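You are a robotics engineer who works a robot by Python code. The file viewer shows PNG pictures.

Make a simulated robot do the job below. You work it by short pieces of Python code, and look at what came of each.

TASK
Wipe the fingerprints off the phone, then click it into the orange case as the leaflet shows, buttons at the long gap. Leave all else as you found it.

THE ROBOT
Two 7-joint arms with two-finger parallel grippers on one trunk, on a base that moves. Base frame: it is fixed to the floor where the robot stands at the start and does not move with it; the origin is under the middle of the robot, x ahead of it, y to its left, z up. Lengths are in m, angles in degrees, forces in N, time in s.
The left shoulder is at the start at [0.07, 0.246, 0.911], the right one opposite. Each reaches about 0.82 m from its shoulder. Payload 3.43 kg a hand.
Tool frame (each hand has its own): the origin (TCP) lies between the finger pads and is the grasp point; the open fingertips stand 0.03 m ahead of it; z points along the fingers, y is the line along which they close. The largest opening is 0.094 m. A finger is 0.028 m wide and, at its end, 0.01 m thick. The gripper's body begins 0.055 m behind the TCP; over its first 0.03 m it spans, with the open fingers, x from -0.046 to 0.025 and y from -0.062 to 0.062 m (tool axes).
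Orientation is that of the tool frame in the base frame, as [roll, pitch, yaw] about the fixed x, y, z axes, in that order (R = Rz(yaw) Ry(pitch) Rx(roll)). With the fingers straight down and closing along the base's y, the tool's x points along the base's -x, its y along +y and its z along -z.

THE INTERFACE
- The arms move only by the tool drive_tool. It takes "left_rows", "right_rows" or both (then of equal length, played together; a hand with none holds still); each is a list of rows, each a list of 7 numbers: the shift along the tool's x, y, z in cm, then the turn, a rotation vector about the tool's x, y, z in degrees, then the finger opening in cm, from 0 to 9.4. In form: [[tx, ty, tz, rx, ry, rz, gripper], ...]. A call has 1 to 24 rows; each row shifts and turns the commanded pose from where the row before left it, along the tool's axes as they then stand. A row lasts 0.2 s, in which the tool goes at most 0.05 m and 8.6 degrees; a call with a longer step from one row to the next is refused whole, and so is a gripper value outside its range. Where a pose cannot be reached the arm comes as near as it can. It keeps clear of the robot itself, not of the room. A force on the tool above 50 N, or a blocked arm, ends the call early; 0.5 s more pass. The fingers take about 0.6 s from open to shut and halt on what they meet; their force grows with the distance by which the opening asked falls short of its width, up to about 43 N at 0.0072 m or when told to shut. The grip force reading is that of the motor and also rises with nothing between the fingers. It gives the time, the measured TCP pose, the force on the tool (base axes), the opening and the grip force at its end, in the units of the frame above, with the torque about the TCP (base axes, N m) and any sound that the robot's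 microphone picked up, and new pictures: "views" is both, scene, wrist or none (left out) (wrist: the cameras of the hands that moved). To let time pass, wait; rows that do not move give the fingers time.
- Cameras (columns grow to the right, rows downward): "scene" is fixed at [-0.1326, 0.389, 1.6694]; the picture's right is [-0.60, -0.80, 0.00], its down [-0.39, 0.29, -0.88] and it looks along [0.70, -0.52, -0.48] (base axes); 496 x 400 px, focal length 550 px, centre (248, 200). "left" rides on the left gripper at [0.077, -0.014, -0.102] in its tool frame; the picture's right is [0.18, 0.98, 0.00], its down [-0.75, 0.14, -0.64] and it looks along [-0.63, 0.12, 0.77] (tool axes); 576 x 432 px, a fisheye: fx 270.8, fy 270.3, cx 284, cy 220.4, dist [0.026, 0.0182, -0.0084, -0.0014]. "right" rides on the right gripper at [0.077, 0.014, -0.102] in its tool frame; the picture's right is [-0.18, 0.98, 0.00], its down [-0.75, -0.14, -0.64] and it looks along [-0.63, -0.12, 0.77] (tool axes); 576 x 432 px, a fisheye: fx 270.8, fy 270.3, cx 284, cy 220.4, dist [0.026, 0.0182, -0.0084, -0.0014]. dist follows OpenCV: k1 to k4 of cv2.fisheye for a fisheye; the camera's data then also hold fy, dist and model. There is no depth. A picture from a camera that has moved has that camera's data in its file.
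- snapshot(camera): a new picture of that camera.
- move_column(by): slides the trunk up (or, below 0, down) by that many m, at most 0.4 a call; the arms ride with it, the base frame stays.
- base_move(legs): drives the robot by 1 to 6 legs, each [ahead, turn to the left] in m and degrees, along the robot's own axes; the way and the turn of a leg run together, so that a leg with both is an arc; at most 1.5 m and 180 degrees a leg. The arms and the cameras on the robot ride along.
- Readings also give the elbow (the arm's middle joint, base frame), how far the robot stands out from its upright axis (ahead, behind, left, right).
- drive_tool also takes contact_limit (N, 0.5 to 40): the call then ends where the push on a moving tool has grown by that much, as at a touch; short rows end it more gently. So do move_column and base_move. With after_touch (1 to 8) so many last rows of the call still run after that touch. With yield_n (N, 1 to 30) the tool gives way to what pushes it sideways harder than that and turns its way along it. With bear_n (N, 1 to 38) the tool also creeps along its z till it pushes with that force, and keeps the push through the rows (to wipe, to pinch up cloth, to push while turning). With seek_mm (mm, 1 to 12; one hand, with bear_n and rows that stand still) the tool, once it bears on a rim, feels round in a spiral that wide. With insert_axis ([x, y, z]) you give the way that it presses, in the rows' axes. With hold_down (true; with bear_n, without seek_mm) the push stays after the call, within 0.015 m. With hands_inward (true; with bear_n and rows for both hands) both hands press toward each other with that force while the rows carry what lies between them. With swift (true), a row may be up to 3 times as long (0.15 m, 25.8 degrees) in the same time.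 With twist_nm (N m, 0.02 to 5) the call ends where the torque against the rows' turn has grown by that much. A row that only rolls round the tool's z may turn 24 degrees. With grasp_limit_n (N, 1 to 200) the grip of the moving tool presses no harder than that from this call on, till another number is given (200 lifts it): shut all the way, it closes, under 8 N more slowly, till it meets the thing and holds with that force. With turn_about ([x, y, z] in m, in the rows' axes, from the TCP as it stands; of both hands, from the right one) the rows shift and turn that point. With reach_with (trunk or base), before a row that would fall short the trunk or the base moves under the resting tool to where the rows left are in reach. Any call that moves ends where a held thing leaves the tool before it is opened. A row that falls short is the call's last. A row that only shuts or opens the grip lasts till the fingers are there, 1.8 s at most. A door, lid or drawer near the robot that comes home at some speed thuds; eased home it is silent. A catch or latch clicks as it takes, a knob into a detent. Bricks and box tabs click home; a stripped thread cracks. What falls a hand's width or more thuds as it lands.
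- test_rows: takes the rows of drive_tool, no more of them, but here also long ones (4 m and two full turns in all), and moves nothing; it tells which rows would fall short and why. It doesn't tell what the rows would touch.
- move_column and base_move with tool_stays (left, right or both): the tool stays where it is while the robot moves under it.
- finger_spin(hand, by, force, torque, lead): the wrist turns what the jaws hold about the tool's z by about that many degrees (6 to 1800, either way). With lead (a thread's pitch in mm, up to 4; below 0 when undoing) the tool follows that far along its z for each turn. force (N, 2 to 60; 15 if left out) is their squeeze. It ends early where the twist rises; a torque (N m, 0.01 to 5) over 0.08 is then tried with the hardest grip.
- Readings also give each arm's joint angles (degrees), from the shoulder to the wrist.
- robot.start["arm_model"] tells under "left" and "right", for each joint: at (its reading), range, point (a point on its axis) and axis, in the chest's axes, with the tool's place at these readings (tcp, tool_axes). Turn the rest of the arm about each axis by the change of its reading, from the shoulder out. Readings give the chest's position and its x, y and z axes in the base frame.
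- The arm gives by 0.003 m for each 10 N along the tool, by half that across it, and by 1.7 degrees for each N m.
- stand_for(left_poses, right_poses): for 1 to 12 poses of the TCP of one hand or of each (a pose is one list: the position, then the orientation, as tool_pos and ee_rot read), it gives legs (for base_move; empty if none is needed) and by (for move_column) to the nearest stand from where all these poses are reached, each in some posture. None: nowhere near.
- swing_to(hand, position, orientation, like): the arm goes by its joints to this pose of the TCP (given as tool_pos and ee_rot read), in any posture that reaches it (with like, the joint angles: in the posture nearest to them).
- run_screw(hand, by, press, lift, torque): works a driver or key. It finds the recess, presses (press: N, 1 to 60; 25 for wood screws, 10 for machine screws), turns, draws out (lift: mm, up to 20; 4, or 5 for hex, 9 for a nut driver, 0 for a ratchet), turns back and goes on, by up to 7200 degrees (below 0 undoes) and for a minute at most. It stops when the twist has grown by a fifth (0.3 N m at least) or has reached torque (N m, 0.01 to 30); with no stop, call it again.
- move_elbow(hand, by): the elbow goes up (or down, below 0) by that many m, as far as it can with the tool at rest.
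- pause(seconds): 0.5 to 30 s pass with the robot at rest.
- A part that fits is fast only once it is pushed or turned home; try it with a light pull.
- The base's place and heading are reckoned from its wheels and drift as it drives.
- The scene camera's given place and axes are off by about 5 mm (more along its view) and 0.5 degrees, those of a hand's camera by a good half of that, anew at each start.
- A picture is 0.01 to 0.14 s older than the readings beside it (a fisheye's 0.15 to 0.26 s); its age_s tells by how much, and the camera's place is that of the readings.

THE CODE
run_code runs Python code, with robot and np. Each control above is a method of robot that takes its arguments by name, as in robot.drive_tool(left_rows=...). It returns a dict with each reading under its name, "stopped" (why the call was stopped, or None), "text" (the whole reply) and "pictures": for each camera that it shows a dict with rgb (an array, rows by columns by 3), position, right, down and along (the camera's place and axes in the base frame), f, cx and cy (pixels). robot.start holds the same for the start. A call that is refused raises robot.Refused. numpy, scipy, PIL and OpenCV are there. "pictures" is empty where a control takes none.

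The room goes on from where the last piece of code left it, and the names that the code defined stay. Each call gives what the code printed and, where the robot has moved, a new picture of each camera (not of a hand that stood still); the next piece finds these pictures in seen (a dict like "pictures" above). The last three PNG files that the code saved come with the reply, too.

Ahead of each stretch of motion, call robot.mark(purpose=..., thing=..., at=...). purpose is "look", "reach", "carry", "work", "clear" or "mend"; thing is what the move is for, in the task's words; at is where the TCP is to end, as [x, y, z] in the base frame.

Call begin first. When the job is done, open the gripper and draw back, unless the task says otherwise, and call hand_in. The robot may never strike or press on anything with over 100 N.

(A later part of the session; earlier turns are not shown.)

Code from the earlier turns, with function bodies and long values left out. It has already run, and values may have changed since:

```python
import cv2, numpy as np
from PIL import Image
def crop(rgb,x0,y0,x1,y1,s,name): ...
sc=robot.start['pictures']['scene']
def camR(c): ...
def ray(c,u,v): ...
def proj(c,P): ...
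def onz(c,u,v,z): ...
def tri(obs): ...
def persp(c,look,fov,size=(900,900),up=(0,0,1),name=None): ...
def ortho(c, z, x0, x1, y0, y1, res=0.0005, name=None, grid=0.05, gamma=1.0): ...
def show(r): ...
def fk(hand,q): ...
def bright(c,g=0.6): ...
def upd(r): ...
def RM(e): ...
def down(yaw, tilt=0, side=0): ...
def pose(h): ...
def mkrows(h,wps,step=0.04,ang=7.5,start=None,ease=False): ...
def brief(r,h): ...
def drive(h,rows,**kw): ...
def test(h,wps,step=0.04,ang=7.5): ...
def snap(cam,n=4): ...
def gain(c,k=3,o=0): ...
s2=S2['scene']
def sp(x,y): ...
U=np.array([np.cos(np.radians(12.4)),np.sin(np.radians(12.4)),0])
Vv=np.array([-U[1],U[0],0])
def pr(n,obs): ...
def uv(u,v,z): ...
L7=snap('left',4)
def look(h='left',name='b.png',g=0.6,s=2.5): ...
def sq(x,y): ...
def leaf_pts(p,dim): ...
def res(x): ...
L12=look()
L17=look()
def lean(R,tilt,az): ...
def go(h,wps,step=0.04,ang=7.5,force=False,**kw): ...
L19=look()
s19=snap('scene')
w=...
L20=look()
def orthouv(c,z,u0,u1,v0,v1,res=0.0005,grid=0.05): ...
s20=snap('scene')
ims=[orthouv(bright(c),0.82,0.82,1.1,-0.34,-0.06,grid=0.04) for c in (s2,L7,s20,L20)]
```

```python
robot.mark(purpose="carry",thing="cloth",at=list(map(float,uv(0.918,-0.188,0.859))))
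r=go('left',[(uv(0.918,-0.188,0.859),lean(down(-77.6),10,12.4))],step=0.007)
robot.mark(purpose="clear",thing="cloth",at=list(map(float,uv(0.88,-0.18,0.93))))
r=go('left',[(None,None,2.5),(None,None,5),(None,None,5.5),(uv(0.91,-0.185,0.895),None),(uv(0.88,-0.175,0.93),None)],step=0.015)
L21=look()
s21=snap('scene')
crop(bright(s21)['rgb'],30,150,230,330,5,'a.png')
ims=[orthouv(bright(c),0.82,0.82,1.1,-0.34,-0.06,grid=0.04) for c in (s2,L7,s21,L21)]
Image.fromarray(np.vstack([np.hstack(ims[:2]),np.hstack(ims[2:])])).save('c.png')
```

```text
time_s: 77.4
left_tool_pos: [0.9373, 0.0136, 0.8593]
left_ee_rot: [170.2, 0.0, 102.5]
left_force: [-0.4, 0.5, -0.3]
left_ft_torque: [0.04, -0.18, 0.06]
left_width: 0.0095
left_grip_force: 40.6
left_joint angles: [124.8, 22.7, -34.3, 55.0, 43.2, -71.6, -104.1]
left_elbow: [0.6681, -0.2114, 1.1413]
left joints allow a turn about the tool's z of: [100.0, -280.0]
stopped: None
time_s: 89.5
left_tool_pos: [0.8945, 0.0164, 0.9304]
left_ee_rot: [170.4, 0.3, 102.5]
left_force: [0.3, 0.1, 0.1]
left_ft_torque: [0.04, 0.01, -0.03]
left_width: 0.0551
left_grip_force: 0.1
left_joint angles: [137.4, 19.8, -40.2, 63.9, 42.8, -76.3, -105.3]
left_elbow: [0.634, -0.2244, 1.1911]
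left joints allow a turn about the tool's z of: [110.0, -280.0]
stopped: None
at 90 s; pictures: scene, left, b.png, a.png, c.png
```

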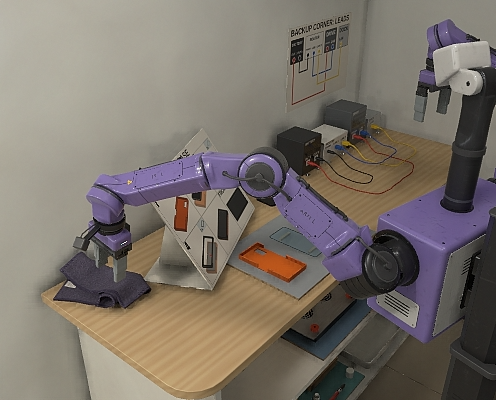

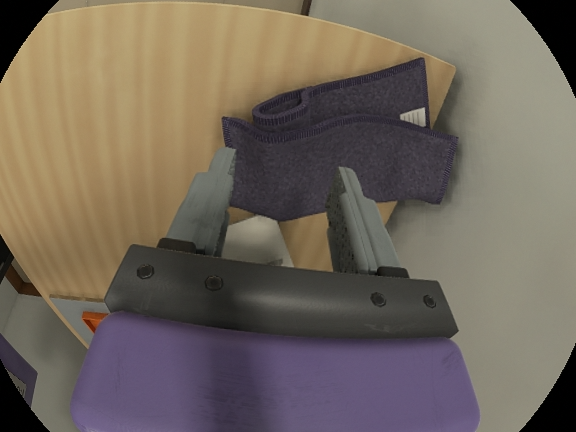

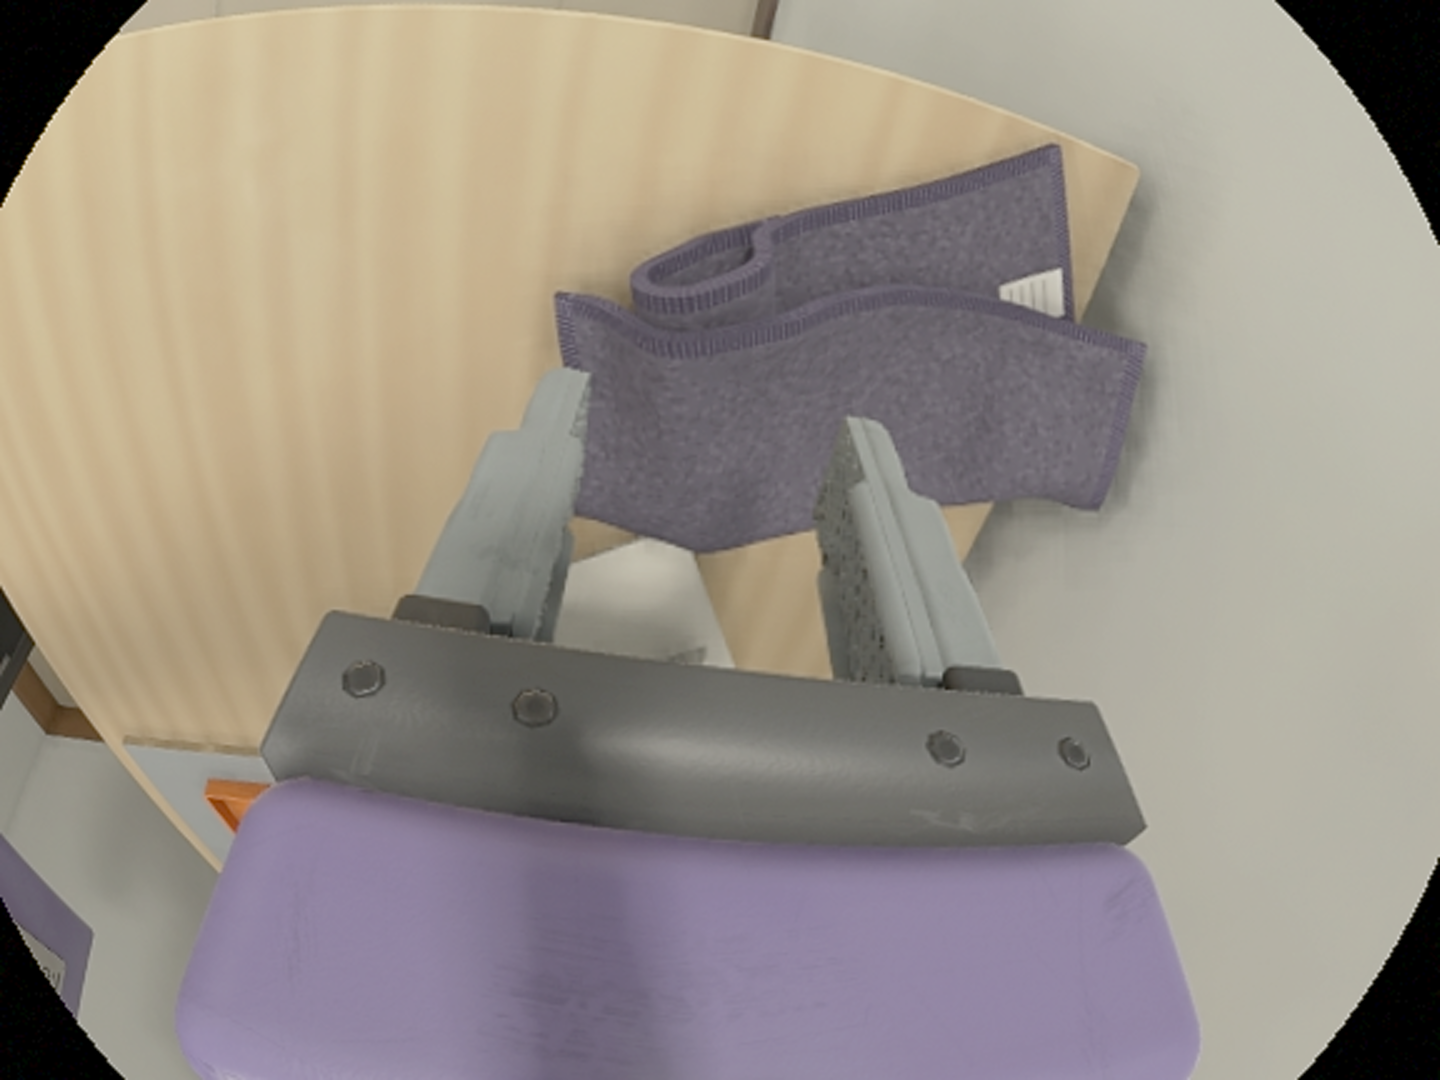

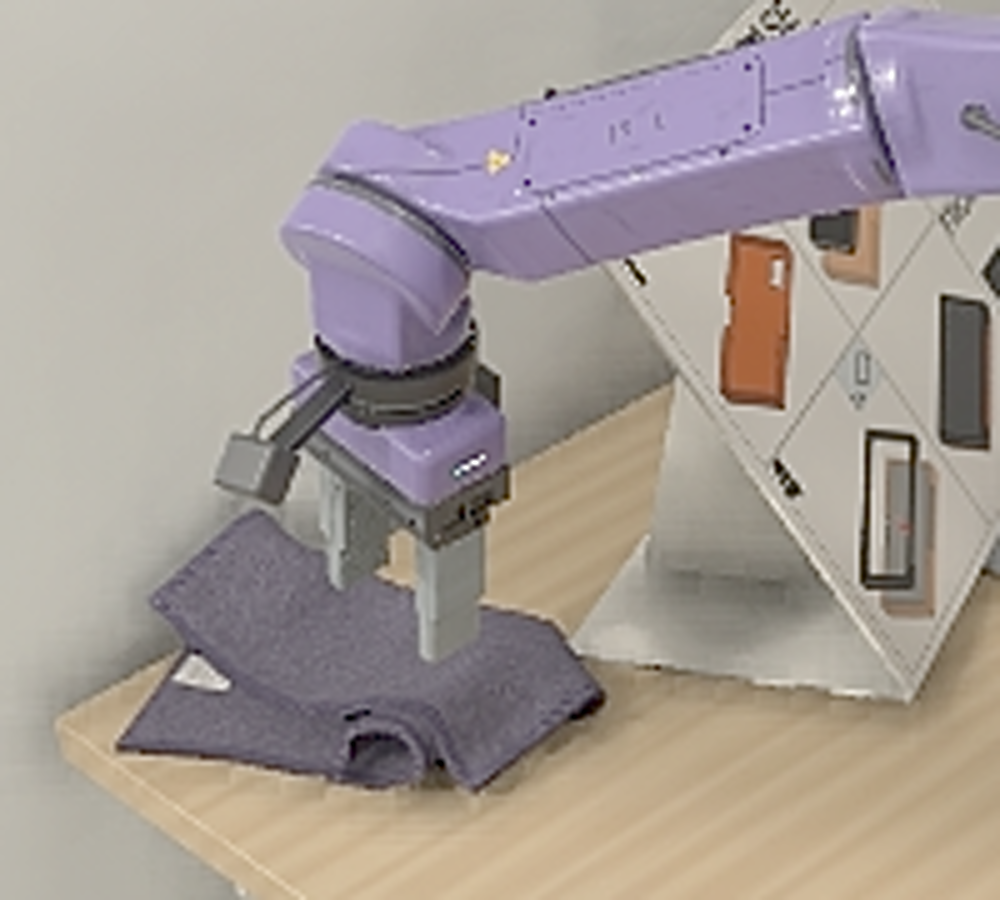

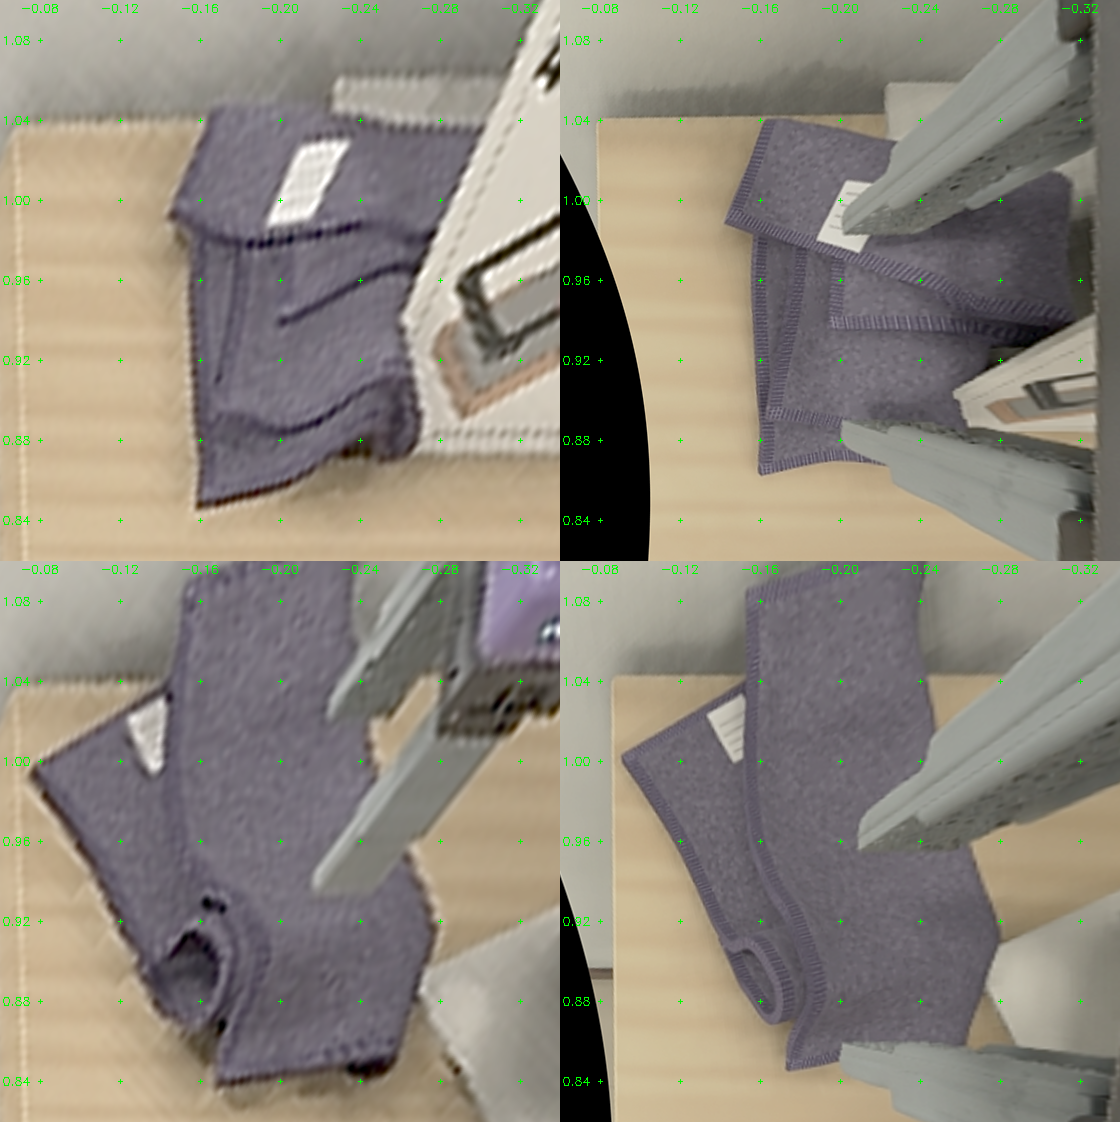

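```python
def leafpose(BL,ang,f,l,z):
    a=np.radians(ang);F=np.array([np.cos(a),np.sin(a),0]);Ll=np.array([-F[1],F[0],0])
    return np.array([BL[0],BL[1],z])+f*F+(l-0.2115)*Ll
BL0=np.array([0.7981,-0.1943]);A0=37.9
p0=leafpose(BL0,A0,-0.022,0.14,0.853);print(p0,p0@U,p0@Vv)
w=[(uv(0.77,-0.2,0.93),down(-35,5),7),(uv(0.70,-0.30,0.915),down(5,5),9),(uv(0.71,-0.40,0.885),down(32,5),9.4),(p0,down(A0,5))]
test('left',w)
robot.mark(purpose="mend",thing="leaflet",at=list(map(float,p0)))
r=go('left',w)
L22=look(g=0.9)
s22=snap('scene')
Image.fromarray(np.hstack([orthouv(c,0.806,0.6,1.1,-0.76,-0.16,res=0.00075,grid=0.05) for c in (L22,s22)])).save('c.png')
```

```text
[ 0.82466154 -0.26423379  0.853     ] 0.7486837384360353 -0.4351537802531595
18 every row is in reach
time_s: 94.4
left_tool_pos: [0.826, -0.2637, 0.8517]
left_ee_rot: [180.0, 5.1, -142.4]
left_force: [-0.3, -0.1, -0.1]
left_ft_torque: [-0.01, -0.02, 0.03]
left_width: 0.0933
left_grip_force: 0.1
left_joint angles: [154.6, -12.8, -17.8, 116.1, 38.0, -47.2, 20.0]
left_elbow: [0.5862, -0.3949, 1.2564]
left joints allow a turn about the tool's z of: [280.0, -20.0]
stopped: None
at 94 s; pictures: scene, left, b.png, c.png
```

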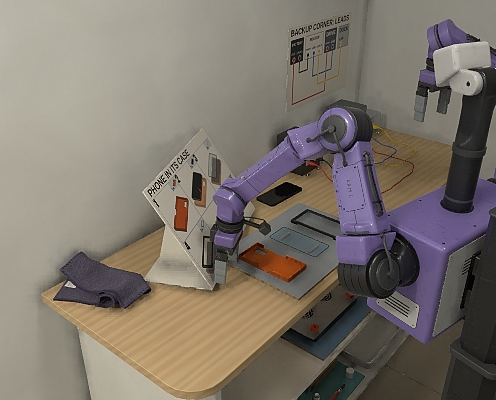

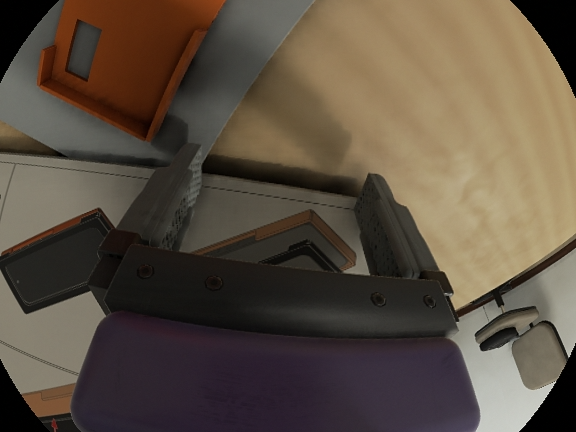

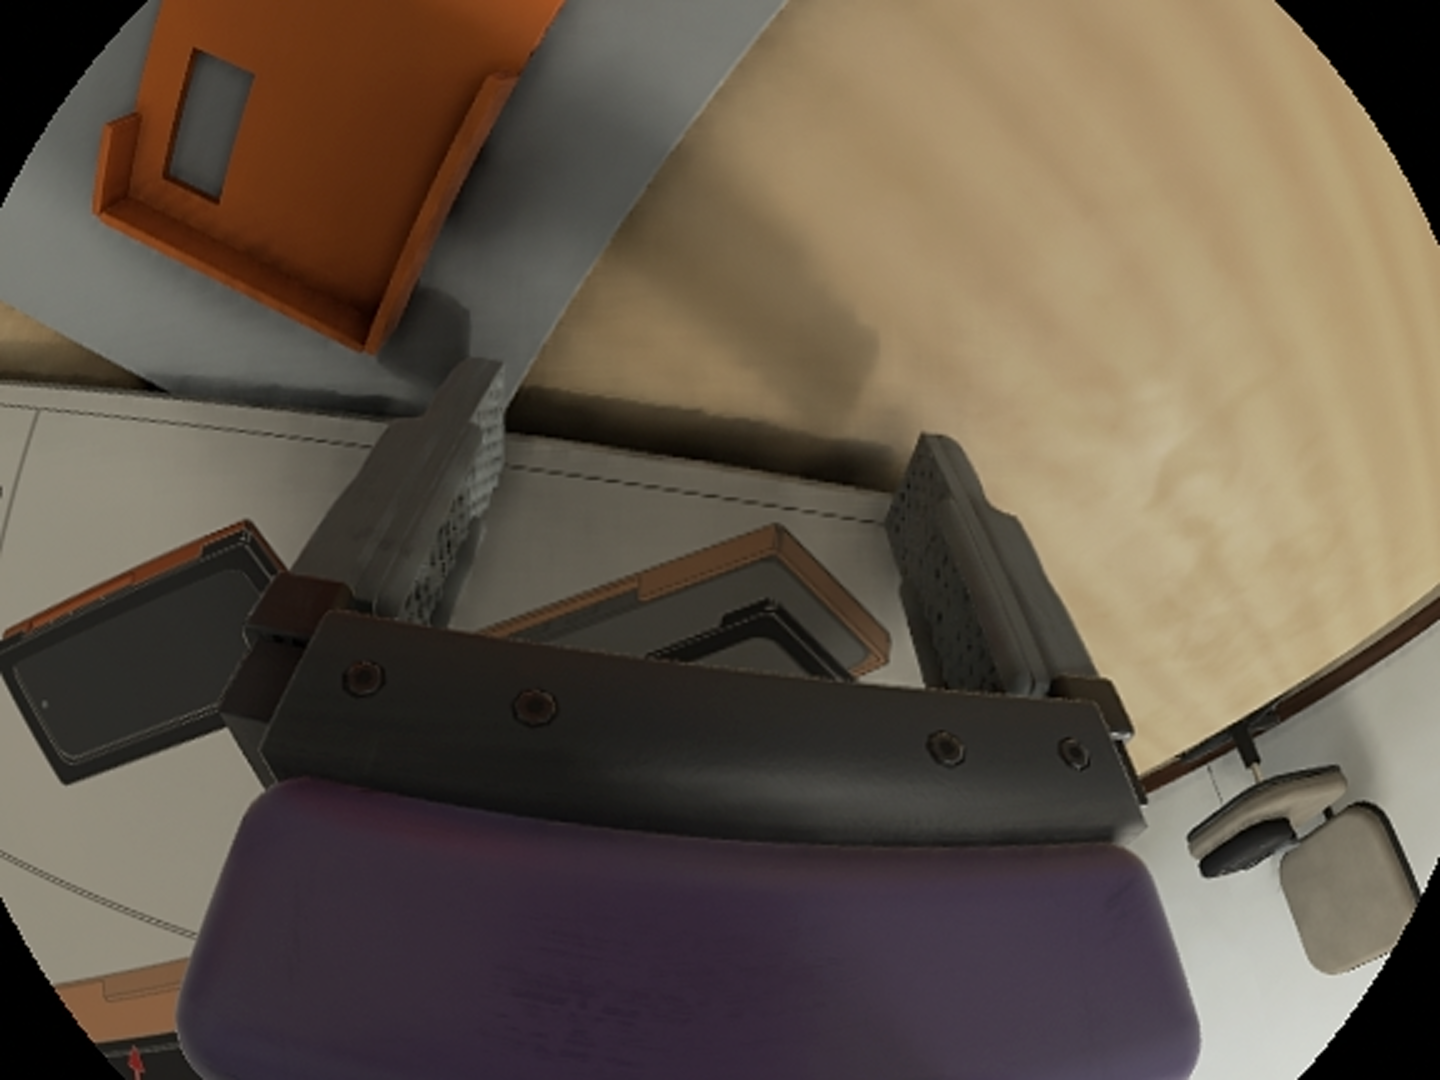

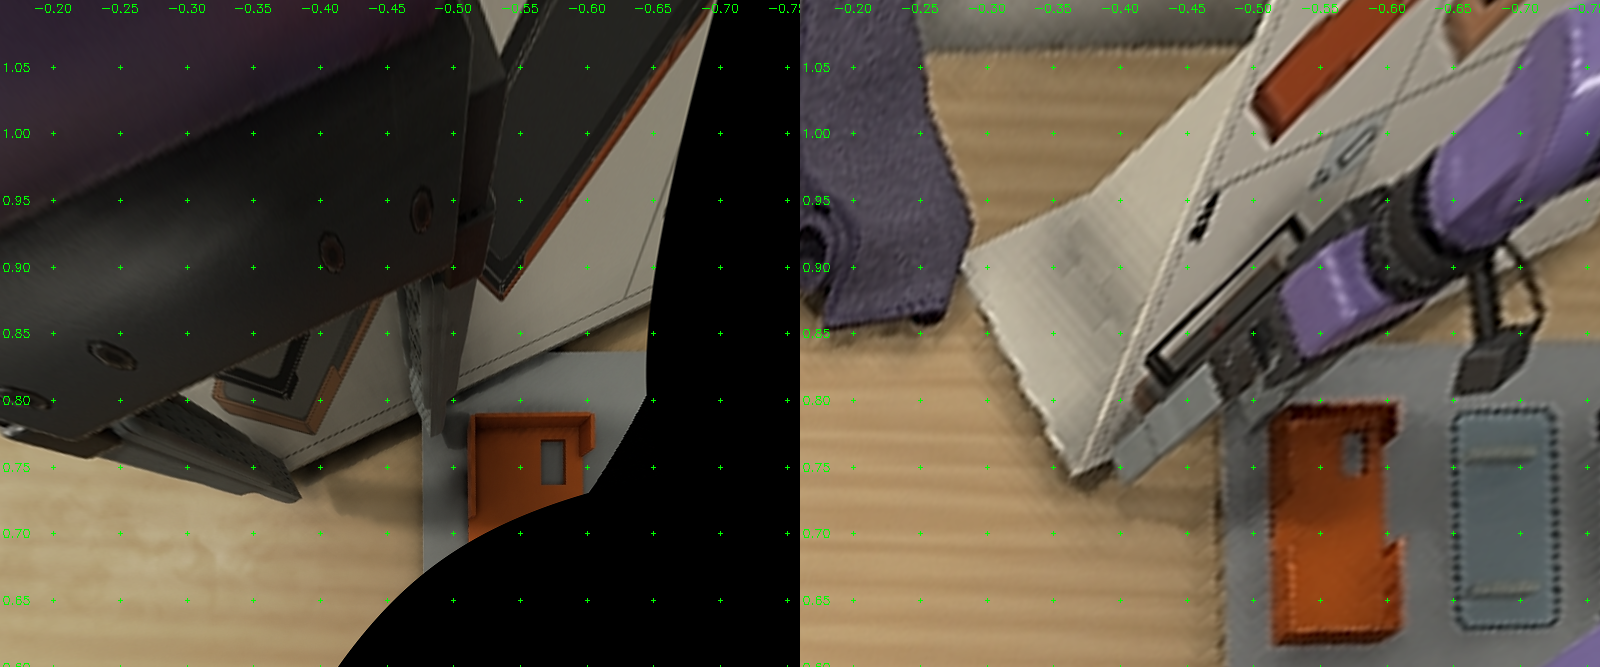

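```python
def arc(BLa,Aa,BLb,Ab,ts):
    th=np.radians(Ab-Aa);R2=lambda t:np.array([[np.cos(t),-np.sin(t)],[np.sin(t),np.cos(t)]])
    C=np.linalg.solve(np.eye(2)-R2(th),BLb-R2(th)@BLa)
    return [(C+R2(th*t)@(BLa-C),Aa+(Ab-Aa)*t) for t in ts]
BL1=uv(0.884,-0.266,0)[:2]
w=[(leafpose(b,a,-0.006,0.14,0.851),down(a,5)) for b,a in arc(BL0,A0,BL1,12.4,np.linspace(0,0.5,10))]
robot.mark(purpose="mend",thing="leaflet",at=list(map(float,leafpose(BL1,12.4,-0.006,0.14,0.851))))
r=go('left',w,step=0.01,contact_limit=8)
L23=look(g=0.9)
s23=snap('scene')
Image.fromarray(np.hstack([orthouv(c,0.806,0.6,1.1,-0.76,-0.16,res=0.00075,grid=0.05) for c in (L23,s23)])).save('c.png')
```

```text
time_s: 99.3
left_tool_pos: [0.876, -0.1925, 0.8543]
left_ee_rot: [179.8, 4.9, -154.8]
left_force: [-1.1, -0.3, -0.1]
left_ft_torque: [-0.05, 0.0, -0.09]
left_width: 0.0933
left_grip_force: 0.1
left_joint angles: [146.1, -0.7, -22.9, 100.0, 31.4, -52.3, 8.3]
left_elbow: [0.6245, -0.3324, 1.2375]
left joints allow a turn about the tool's z of: [250.0, -150.0]
stopped: None
at 99 s; pictures: scene, left, b.png, c.png
```

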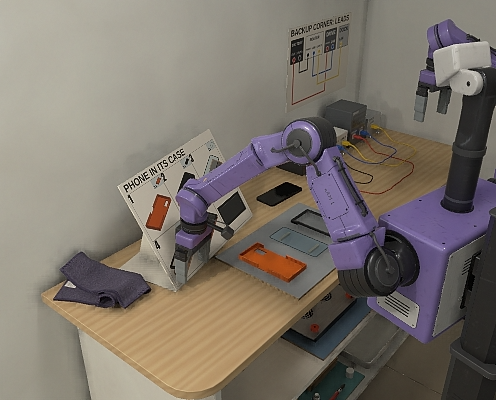

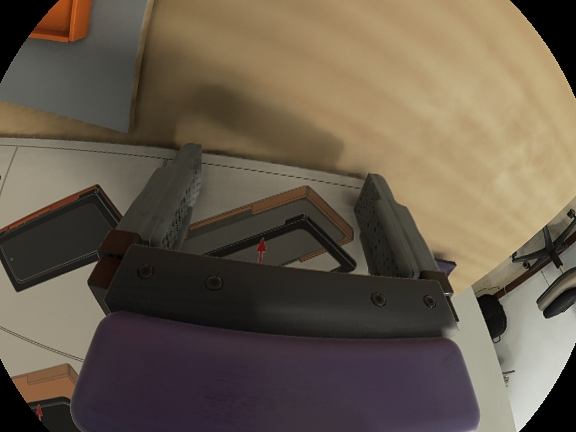

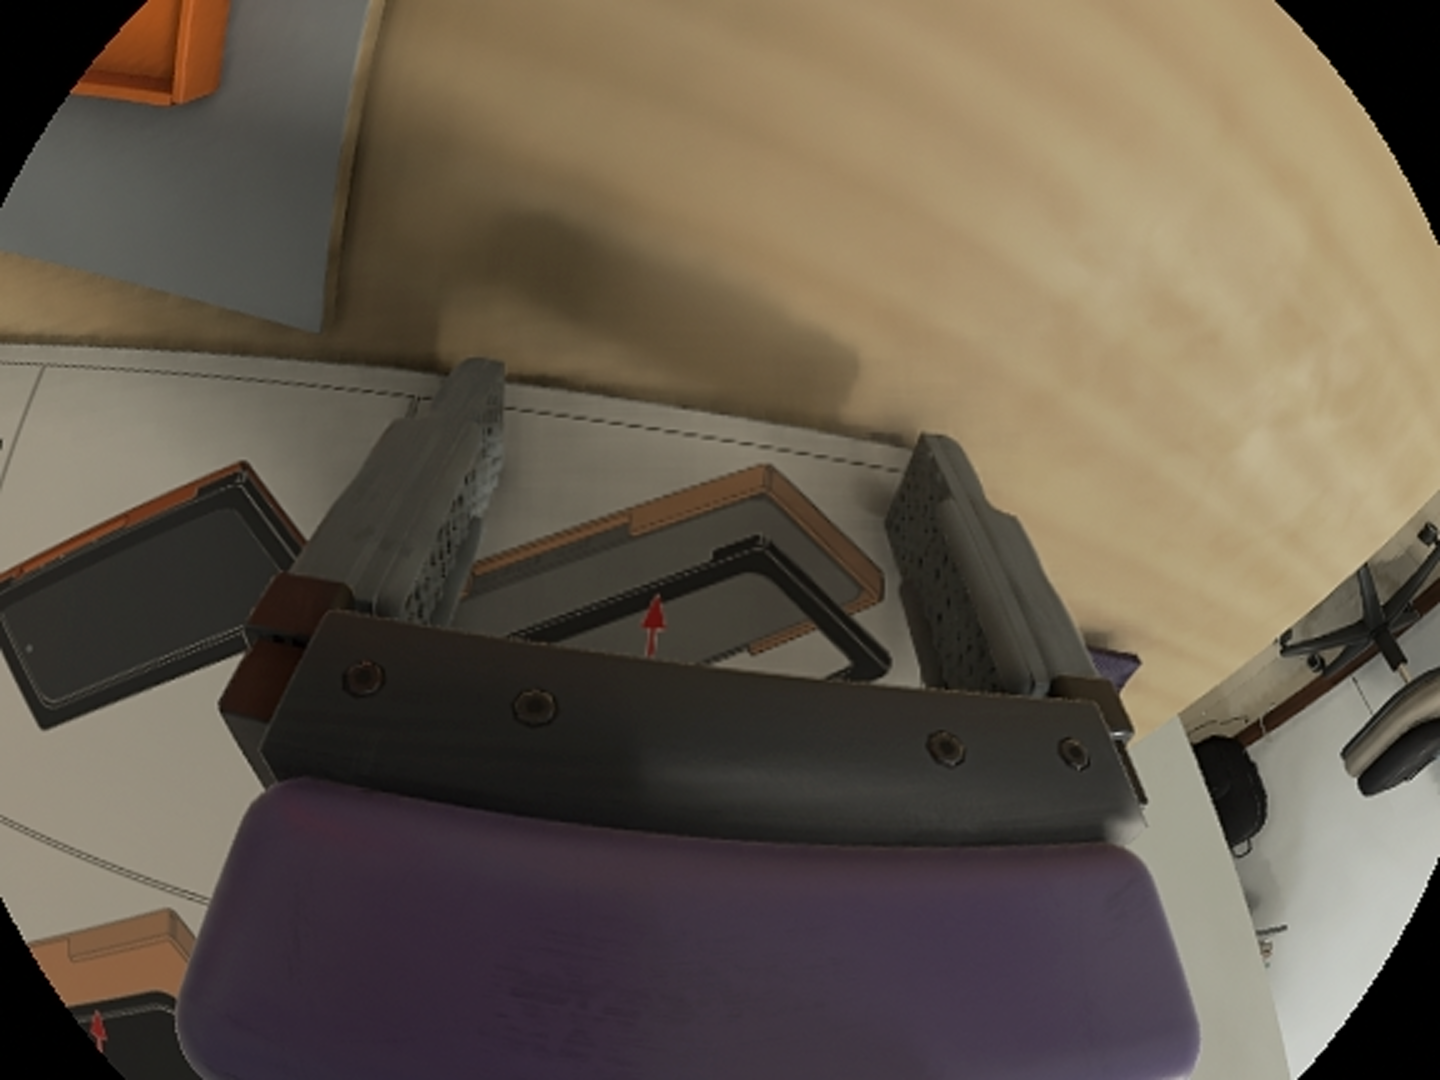

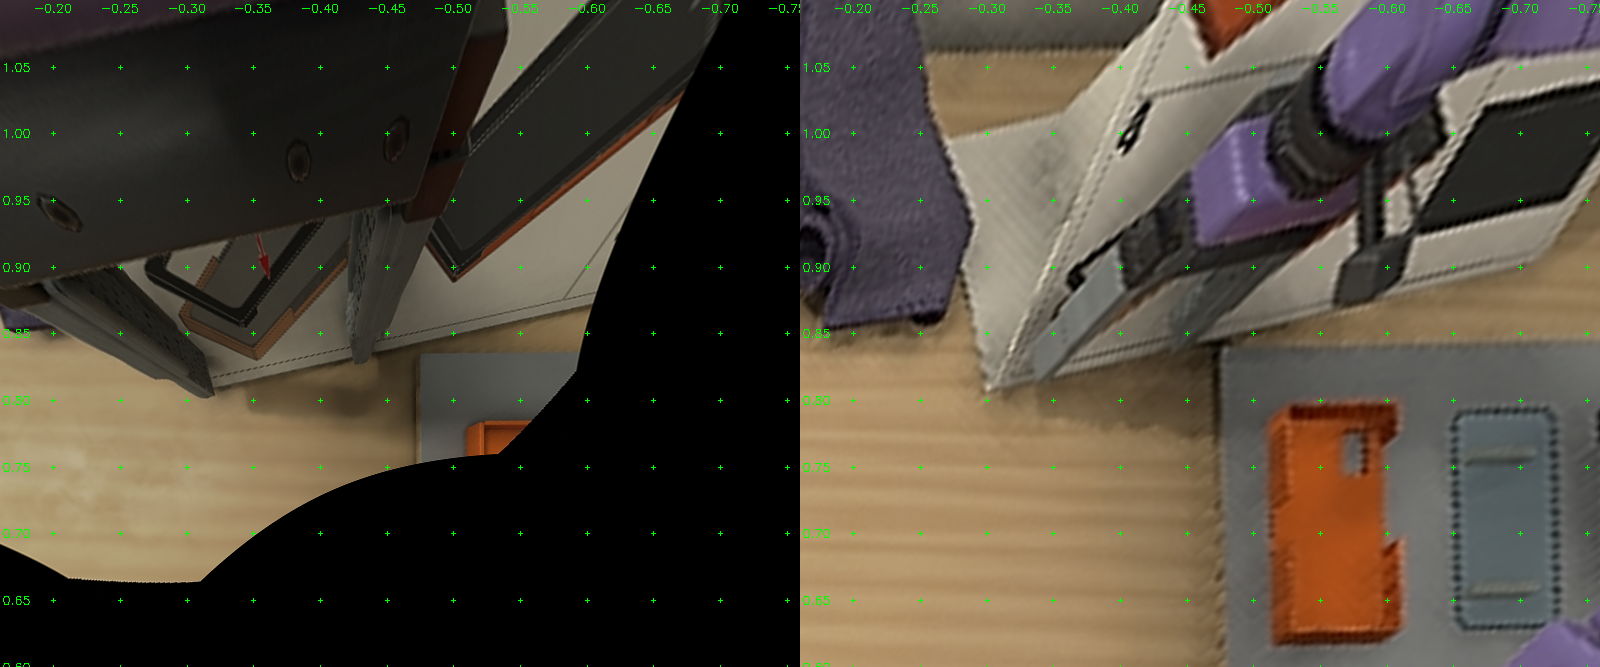

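```python
BLm,Am=arc(BL0,A0,BL1,12.4,[0.5])[0]
BL2=uv(0.888,-0.262,0)[:2]
w=[(leafpose(b,a,-0.006,0.14,0.854),down(a,5)) for b,a in arc(BLm,Am,BL2,12.4,np.linspace(0.1,1,10))]
robot.mark(purpose="mend",thing="leaflet",at=list(map(float,w[-1][0])))
r=go('left',w,step=0.012,contact_limit=6)
L24=look(g=0.9)
s24=snap('scene')
Image.fromarray(np.hstack([orthouv(c,0.806,0.7,1.15,-0.76,-0.06,res=0.001,grid=0.05) for c in (s2,s24)])).save('c.png')
Image.fromarray(cv2.resize(np.hstack([c['rgb'][120:320,40:260] for c in (s2,s24)]),None,fx=3.5,fy=3.5,interpolation=cv2.INTER_CUBIC)).save('a.png')
```

```text
time_s: 103.0
left_tool_pos: [0.9335, -0.1373, 0.8516]
left_ee_rot: [179.6, 5.0, -167.5]
left_force: [-1.2, -0.1, 0.7]
left_ft_torque: [0.04, 0.05, 0.09]
left_width: 0.0933
left_grip_force: 0.2
left_joint angles: [136.1, 9.9, -22.2, 78.8, 27.9, -61.6, 0.1]
left_elbow: [0.6556, -0.2791, 1.1965]
left joints allow a turn about the tool's z of: [220.0, -190.0]
stopped: None
at 103 s; pictures: scene, left, b.png, c.png, a.png
```

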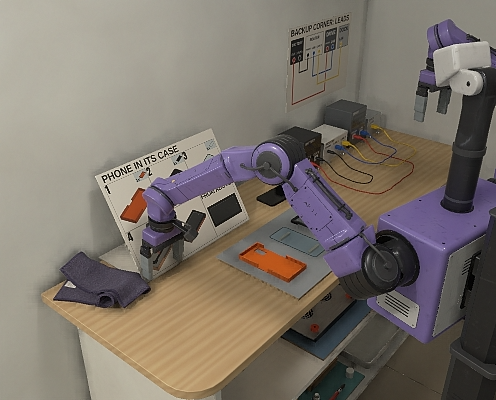

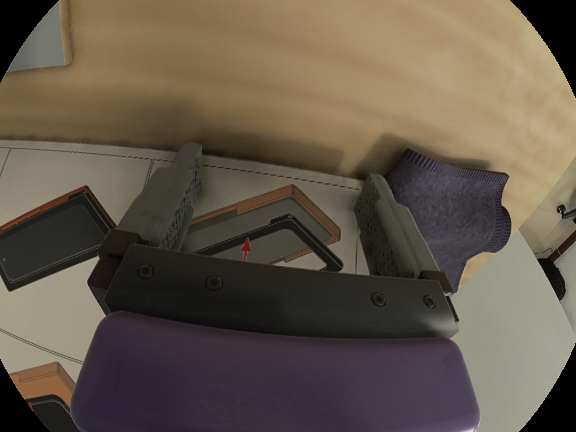

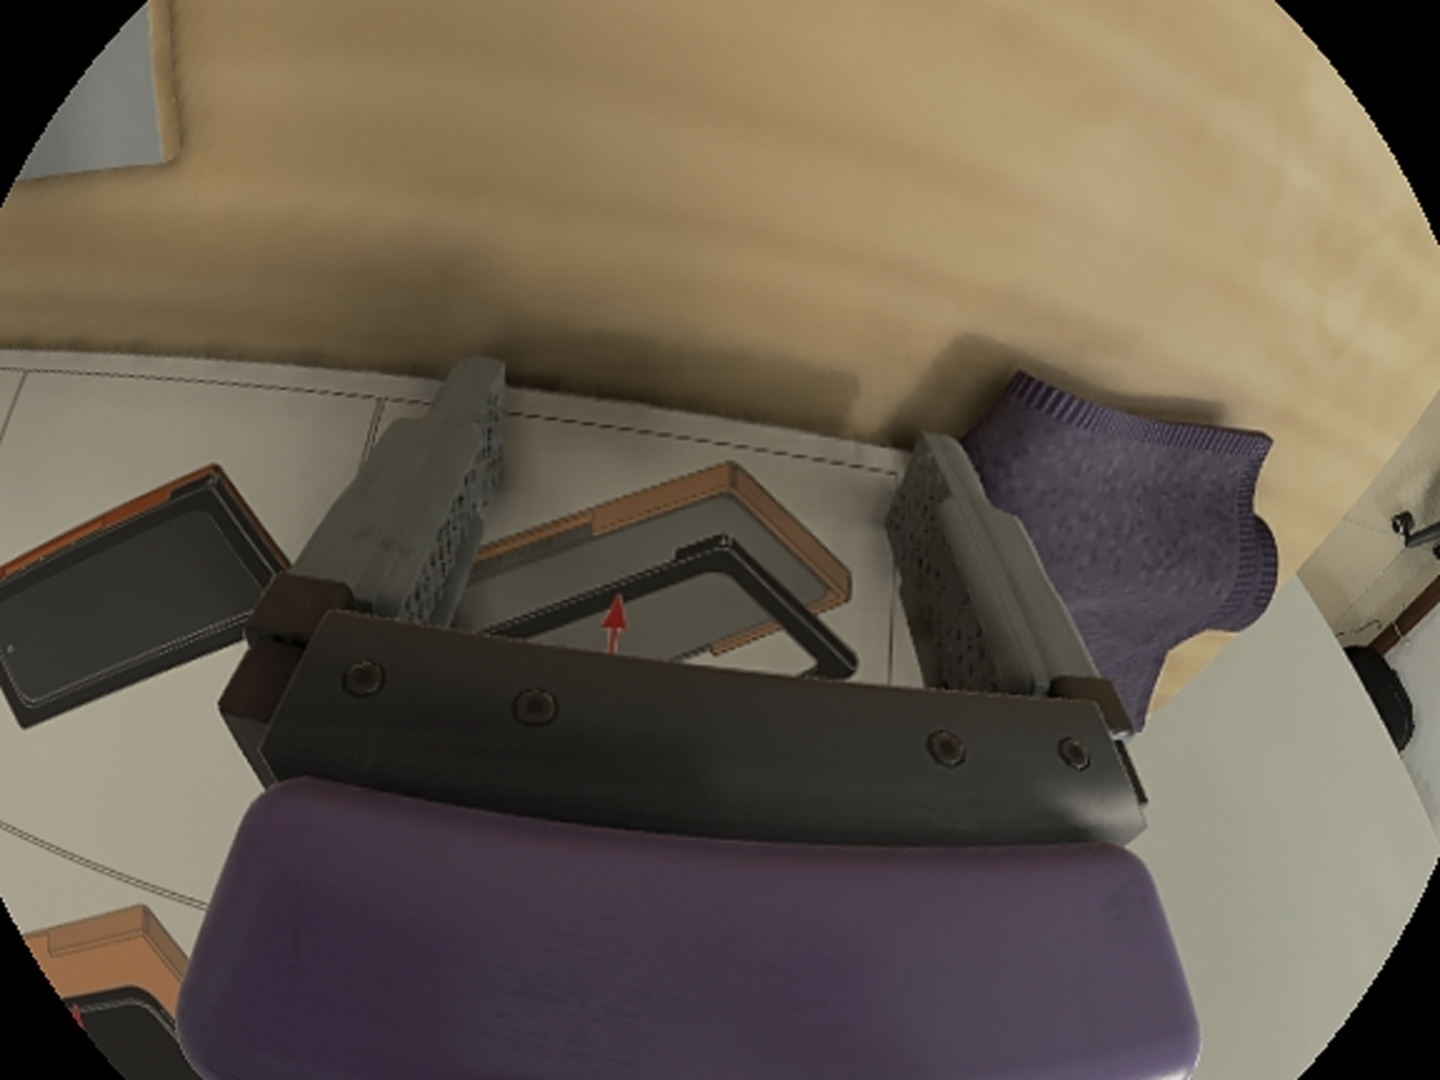

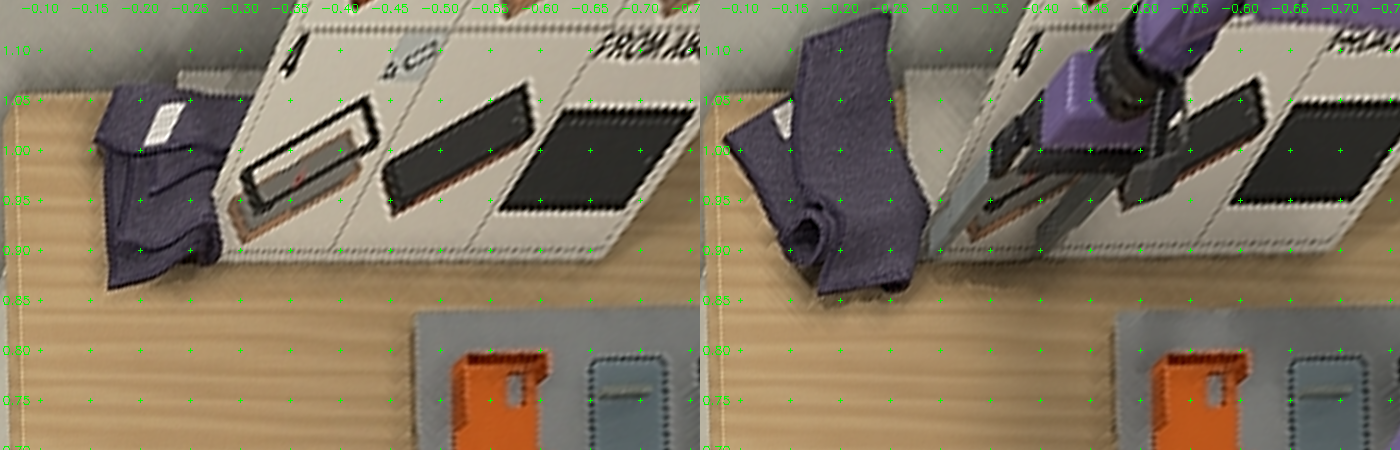

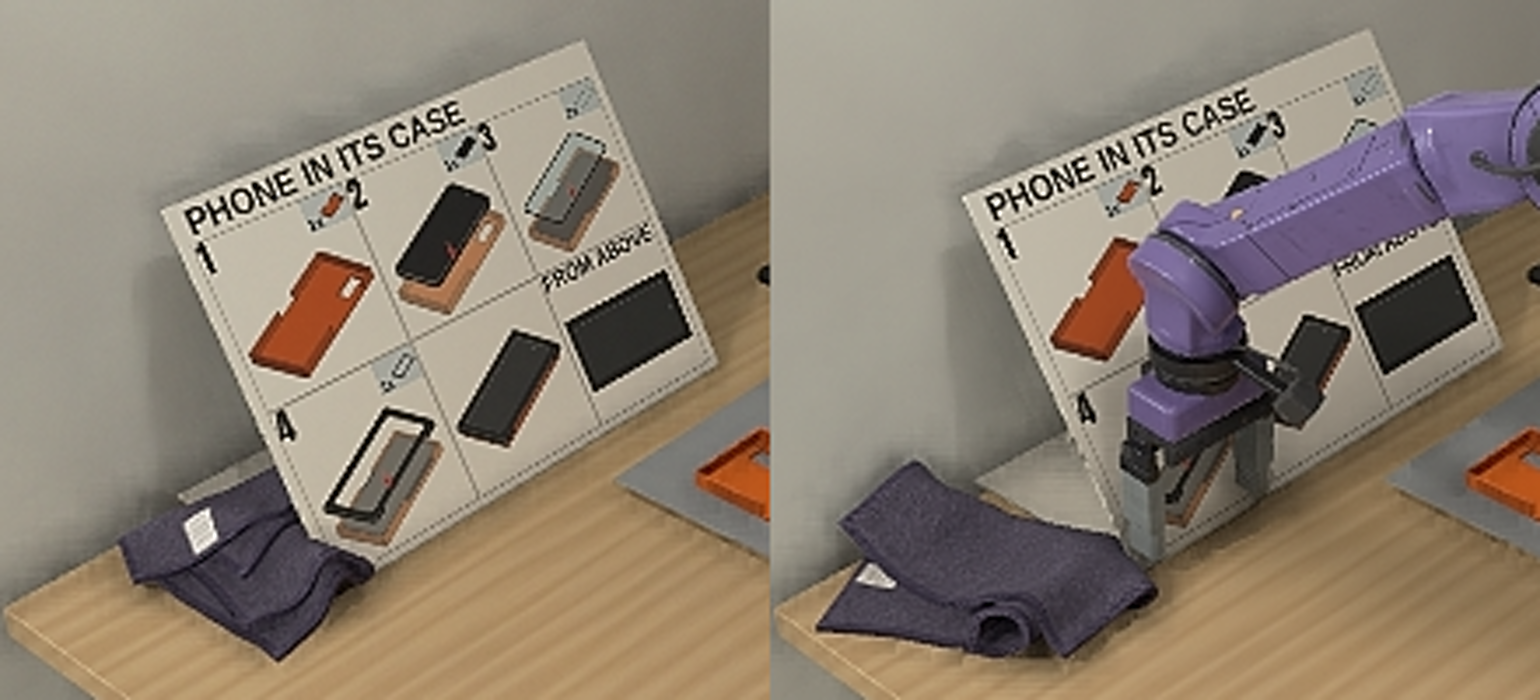

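```python
pk=uv(0.69,-0.33,0.89)
robot.mark(purpose="clear",thing="leaflet",at=list(map(float,pk)))
r=go('left',[(uv(0.85,-0.338,0.868),None),(uv(0.79,-0.335,0.885),down(-10,10)),(pk,down(-72,28))])
robot.mark(purpose="reach",thing="phone",at=[1.091,-0.661,0.833])
r=upd(robot.base_move(legs=[[0,25]],tool_stays='left'));show(r)
test('right',[([0.92,-0.72,1.07],down(-25)),([1.07,-0.67,0.96],down(-70)),([1.091,-0.661,0.90],down(-79.7)),([1.091,-0.661,0.833],None)])
```

```text
time_s: 106.3
left_tool_pos: [0.746, -0.1733, 0.8891]
left_ee_rot: [179.8, 28.3, 107.7]
left_force: [-1.0, -0.1, 0.3]
left_ft_torque: [0.0, 0.0, 0.01]
left_width: 0.0933
left_grip_force: 0.1
left_joint angles: [169.8, 16.8, -38.5, 116.8, 41.9, -68.4, -108.7]
left_elbow: [0.5086, -0.2377, 1.2729]
left joints allow a turn about the tool's z of: [60.0, -290.0]
stopped: None
time_s: 110.8
left_tool_pos: [0.7488, -0.1765, 0.891]
left_ee_rot: [-179.9, 28.3, 107.9]
left_force: [0.2, -0.6, -0.9]
left_ft_torque: [-0.04, -0.06, 0.02]
left_width: 0.0933
left_grip_force: 0.1
left_joint angles: [148.4, 7.3, -3.1, 95.8, 46.3, -72.5, -97.4]
left_elbow: [0.4726, -0.2282, 1.2399]
right_tool_pos: [0.829, -0.724, 1.1569]
right_ee_rot: [179.9, 0.0, -155.0]
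right_force: [1.0, 0.3, 1.1]
right_ft_torque: [0.02, -0.02, -0.01]
right_width: 0.094
right_grip_force: 0.1
right_joint angles: [170.0, 57.7, 51.4, 99.3, 22.6, -159.1, 107.5]
right_elbow: [0.6782, -0.9715, 1.1818]
trunk travel left (down, up): [-0.591, 0.249]
robot x, y, heading: [0.3649, -0.5865, 24.9]
stands out: [0.584, 0.272, 0.358, 0.556]
chest position: [0.3676, -0.5863, 1.0103]
chest axes: [[0.908, 0.419, -0.0002], [-0.419, 0.908, 0.0002], [0.0002, -0.0001, 1.0]]
17 every row is in reach
at 111 s; pictures: scene, right, left
```

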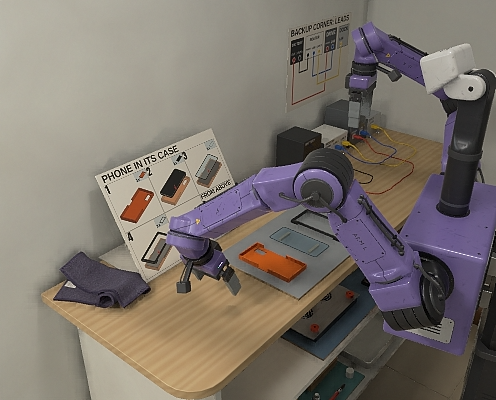

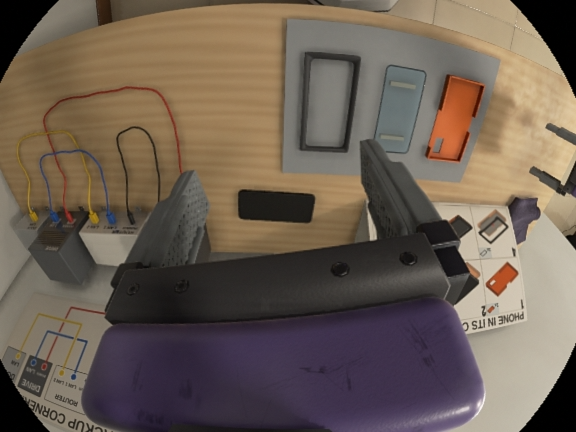

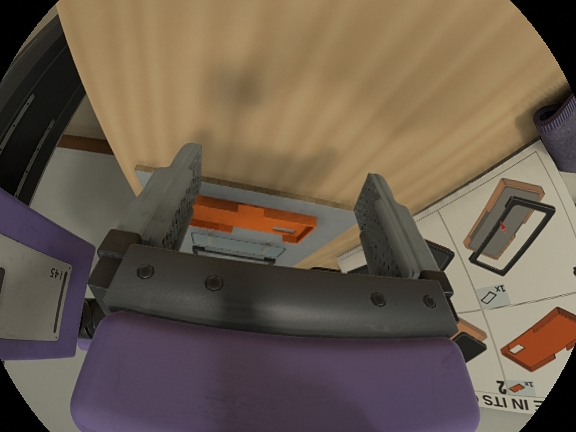

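```python
R25=snap('right',6);L25=snap('left',6)
Image.fromarray(orthouv(bright(R25,0.7),0.81,0.58,1.0,-1.0,-0.48,res=0.0004,grid=0.02)).save('a.png')
V25=persp(bright(L25,0.8),uv(0.705,-0.62,0.81),36,(1400,800),name='b.png')
persp(bright(L23,0.6),[0.97,-0.30,0.87],80,(1400,800),name='c.png');
```

```text
at 111 s; pictures: a.png, b.png, c.png
```

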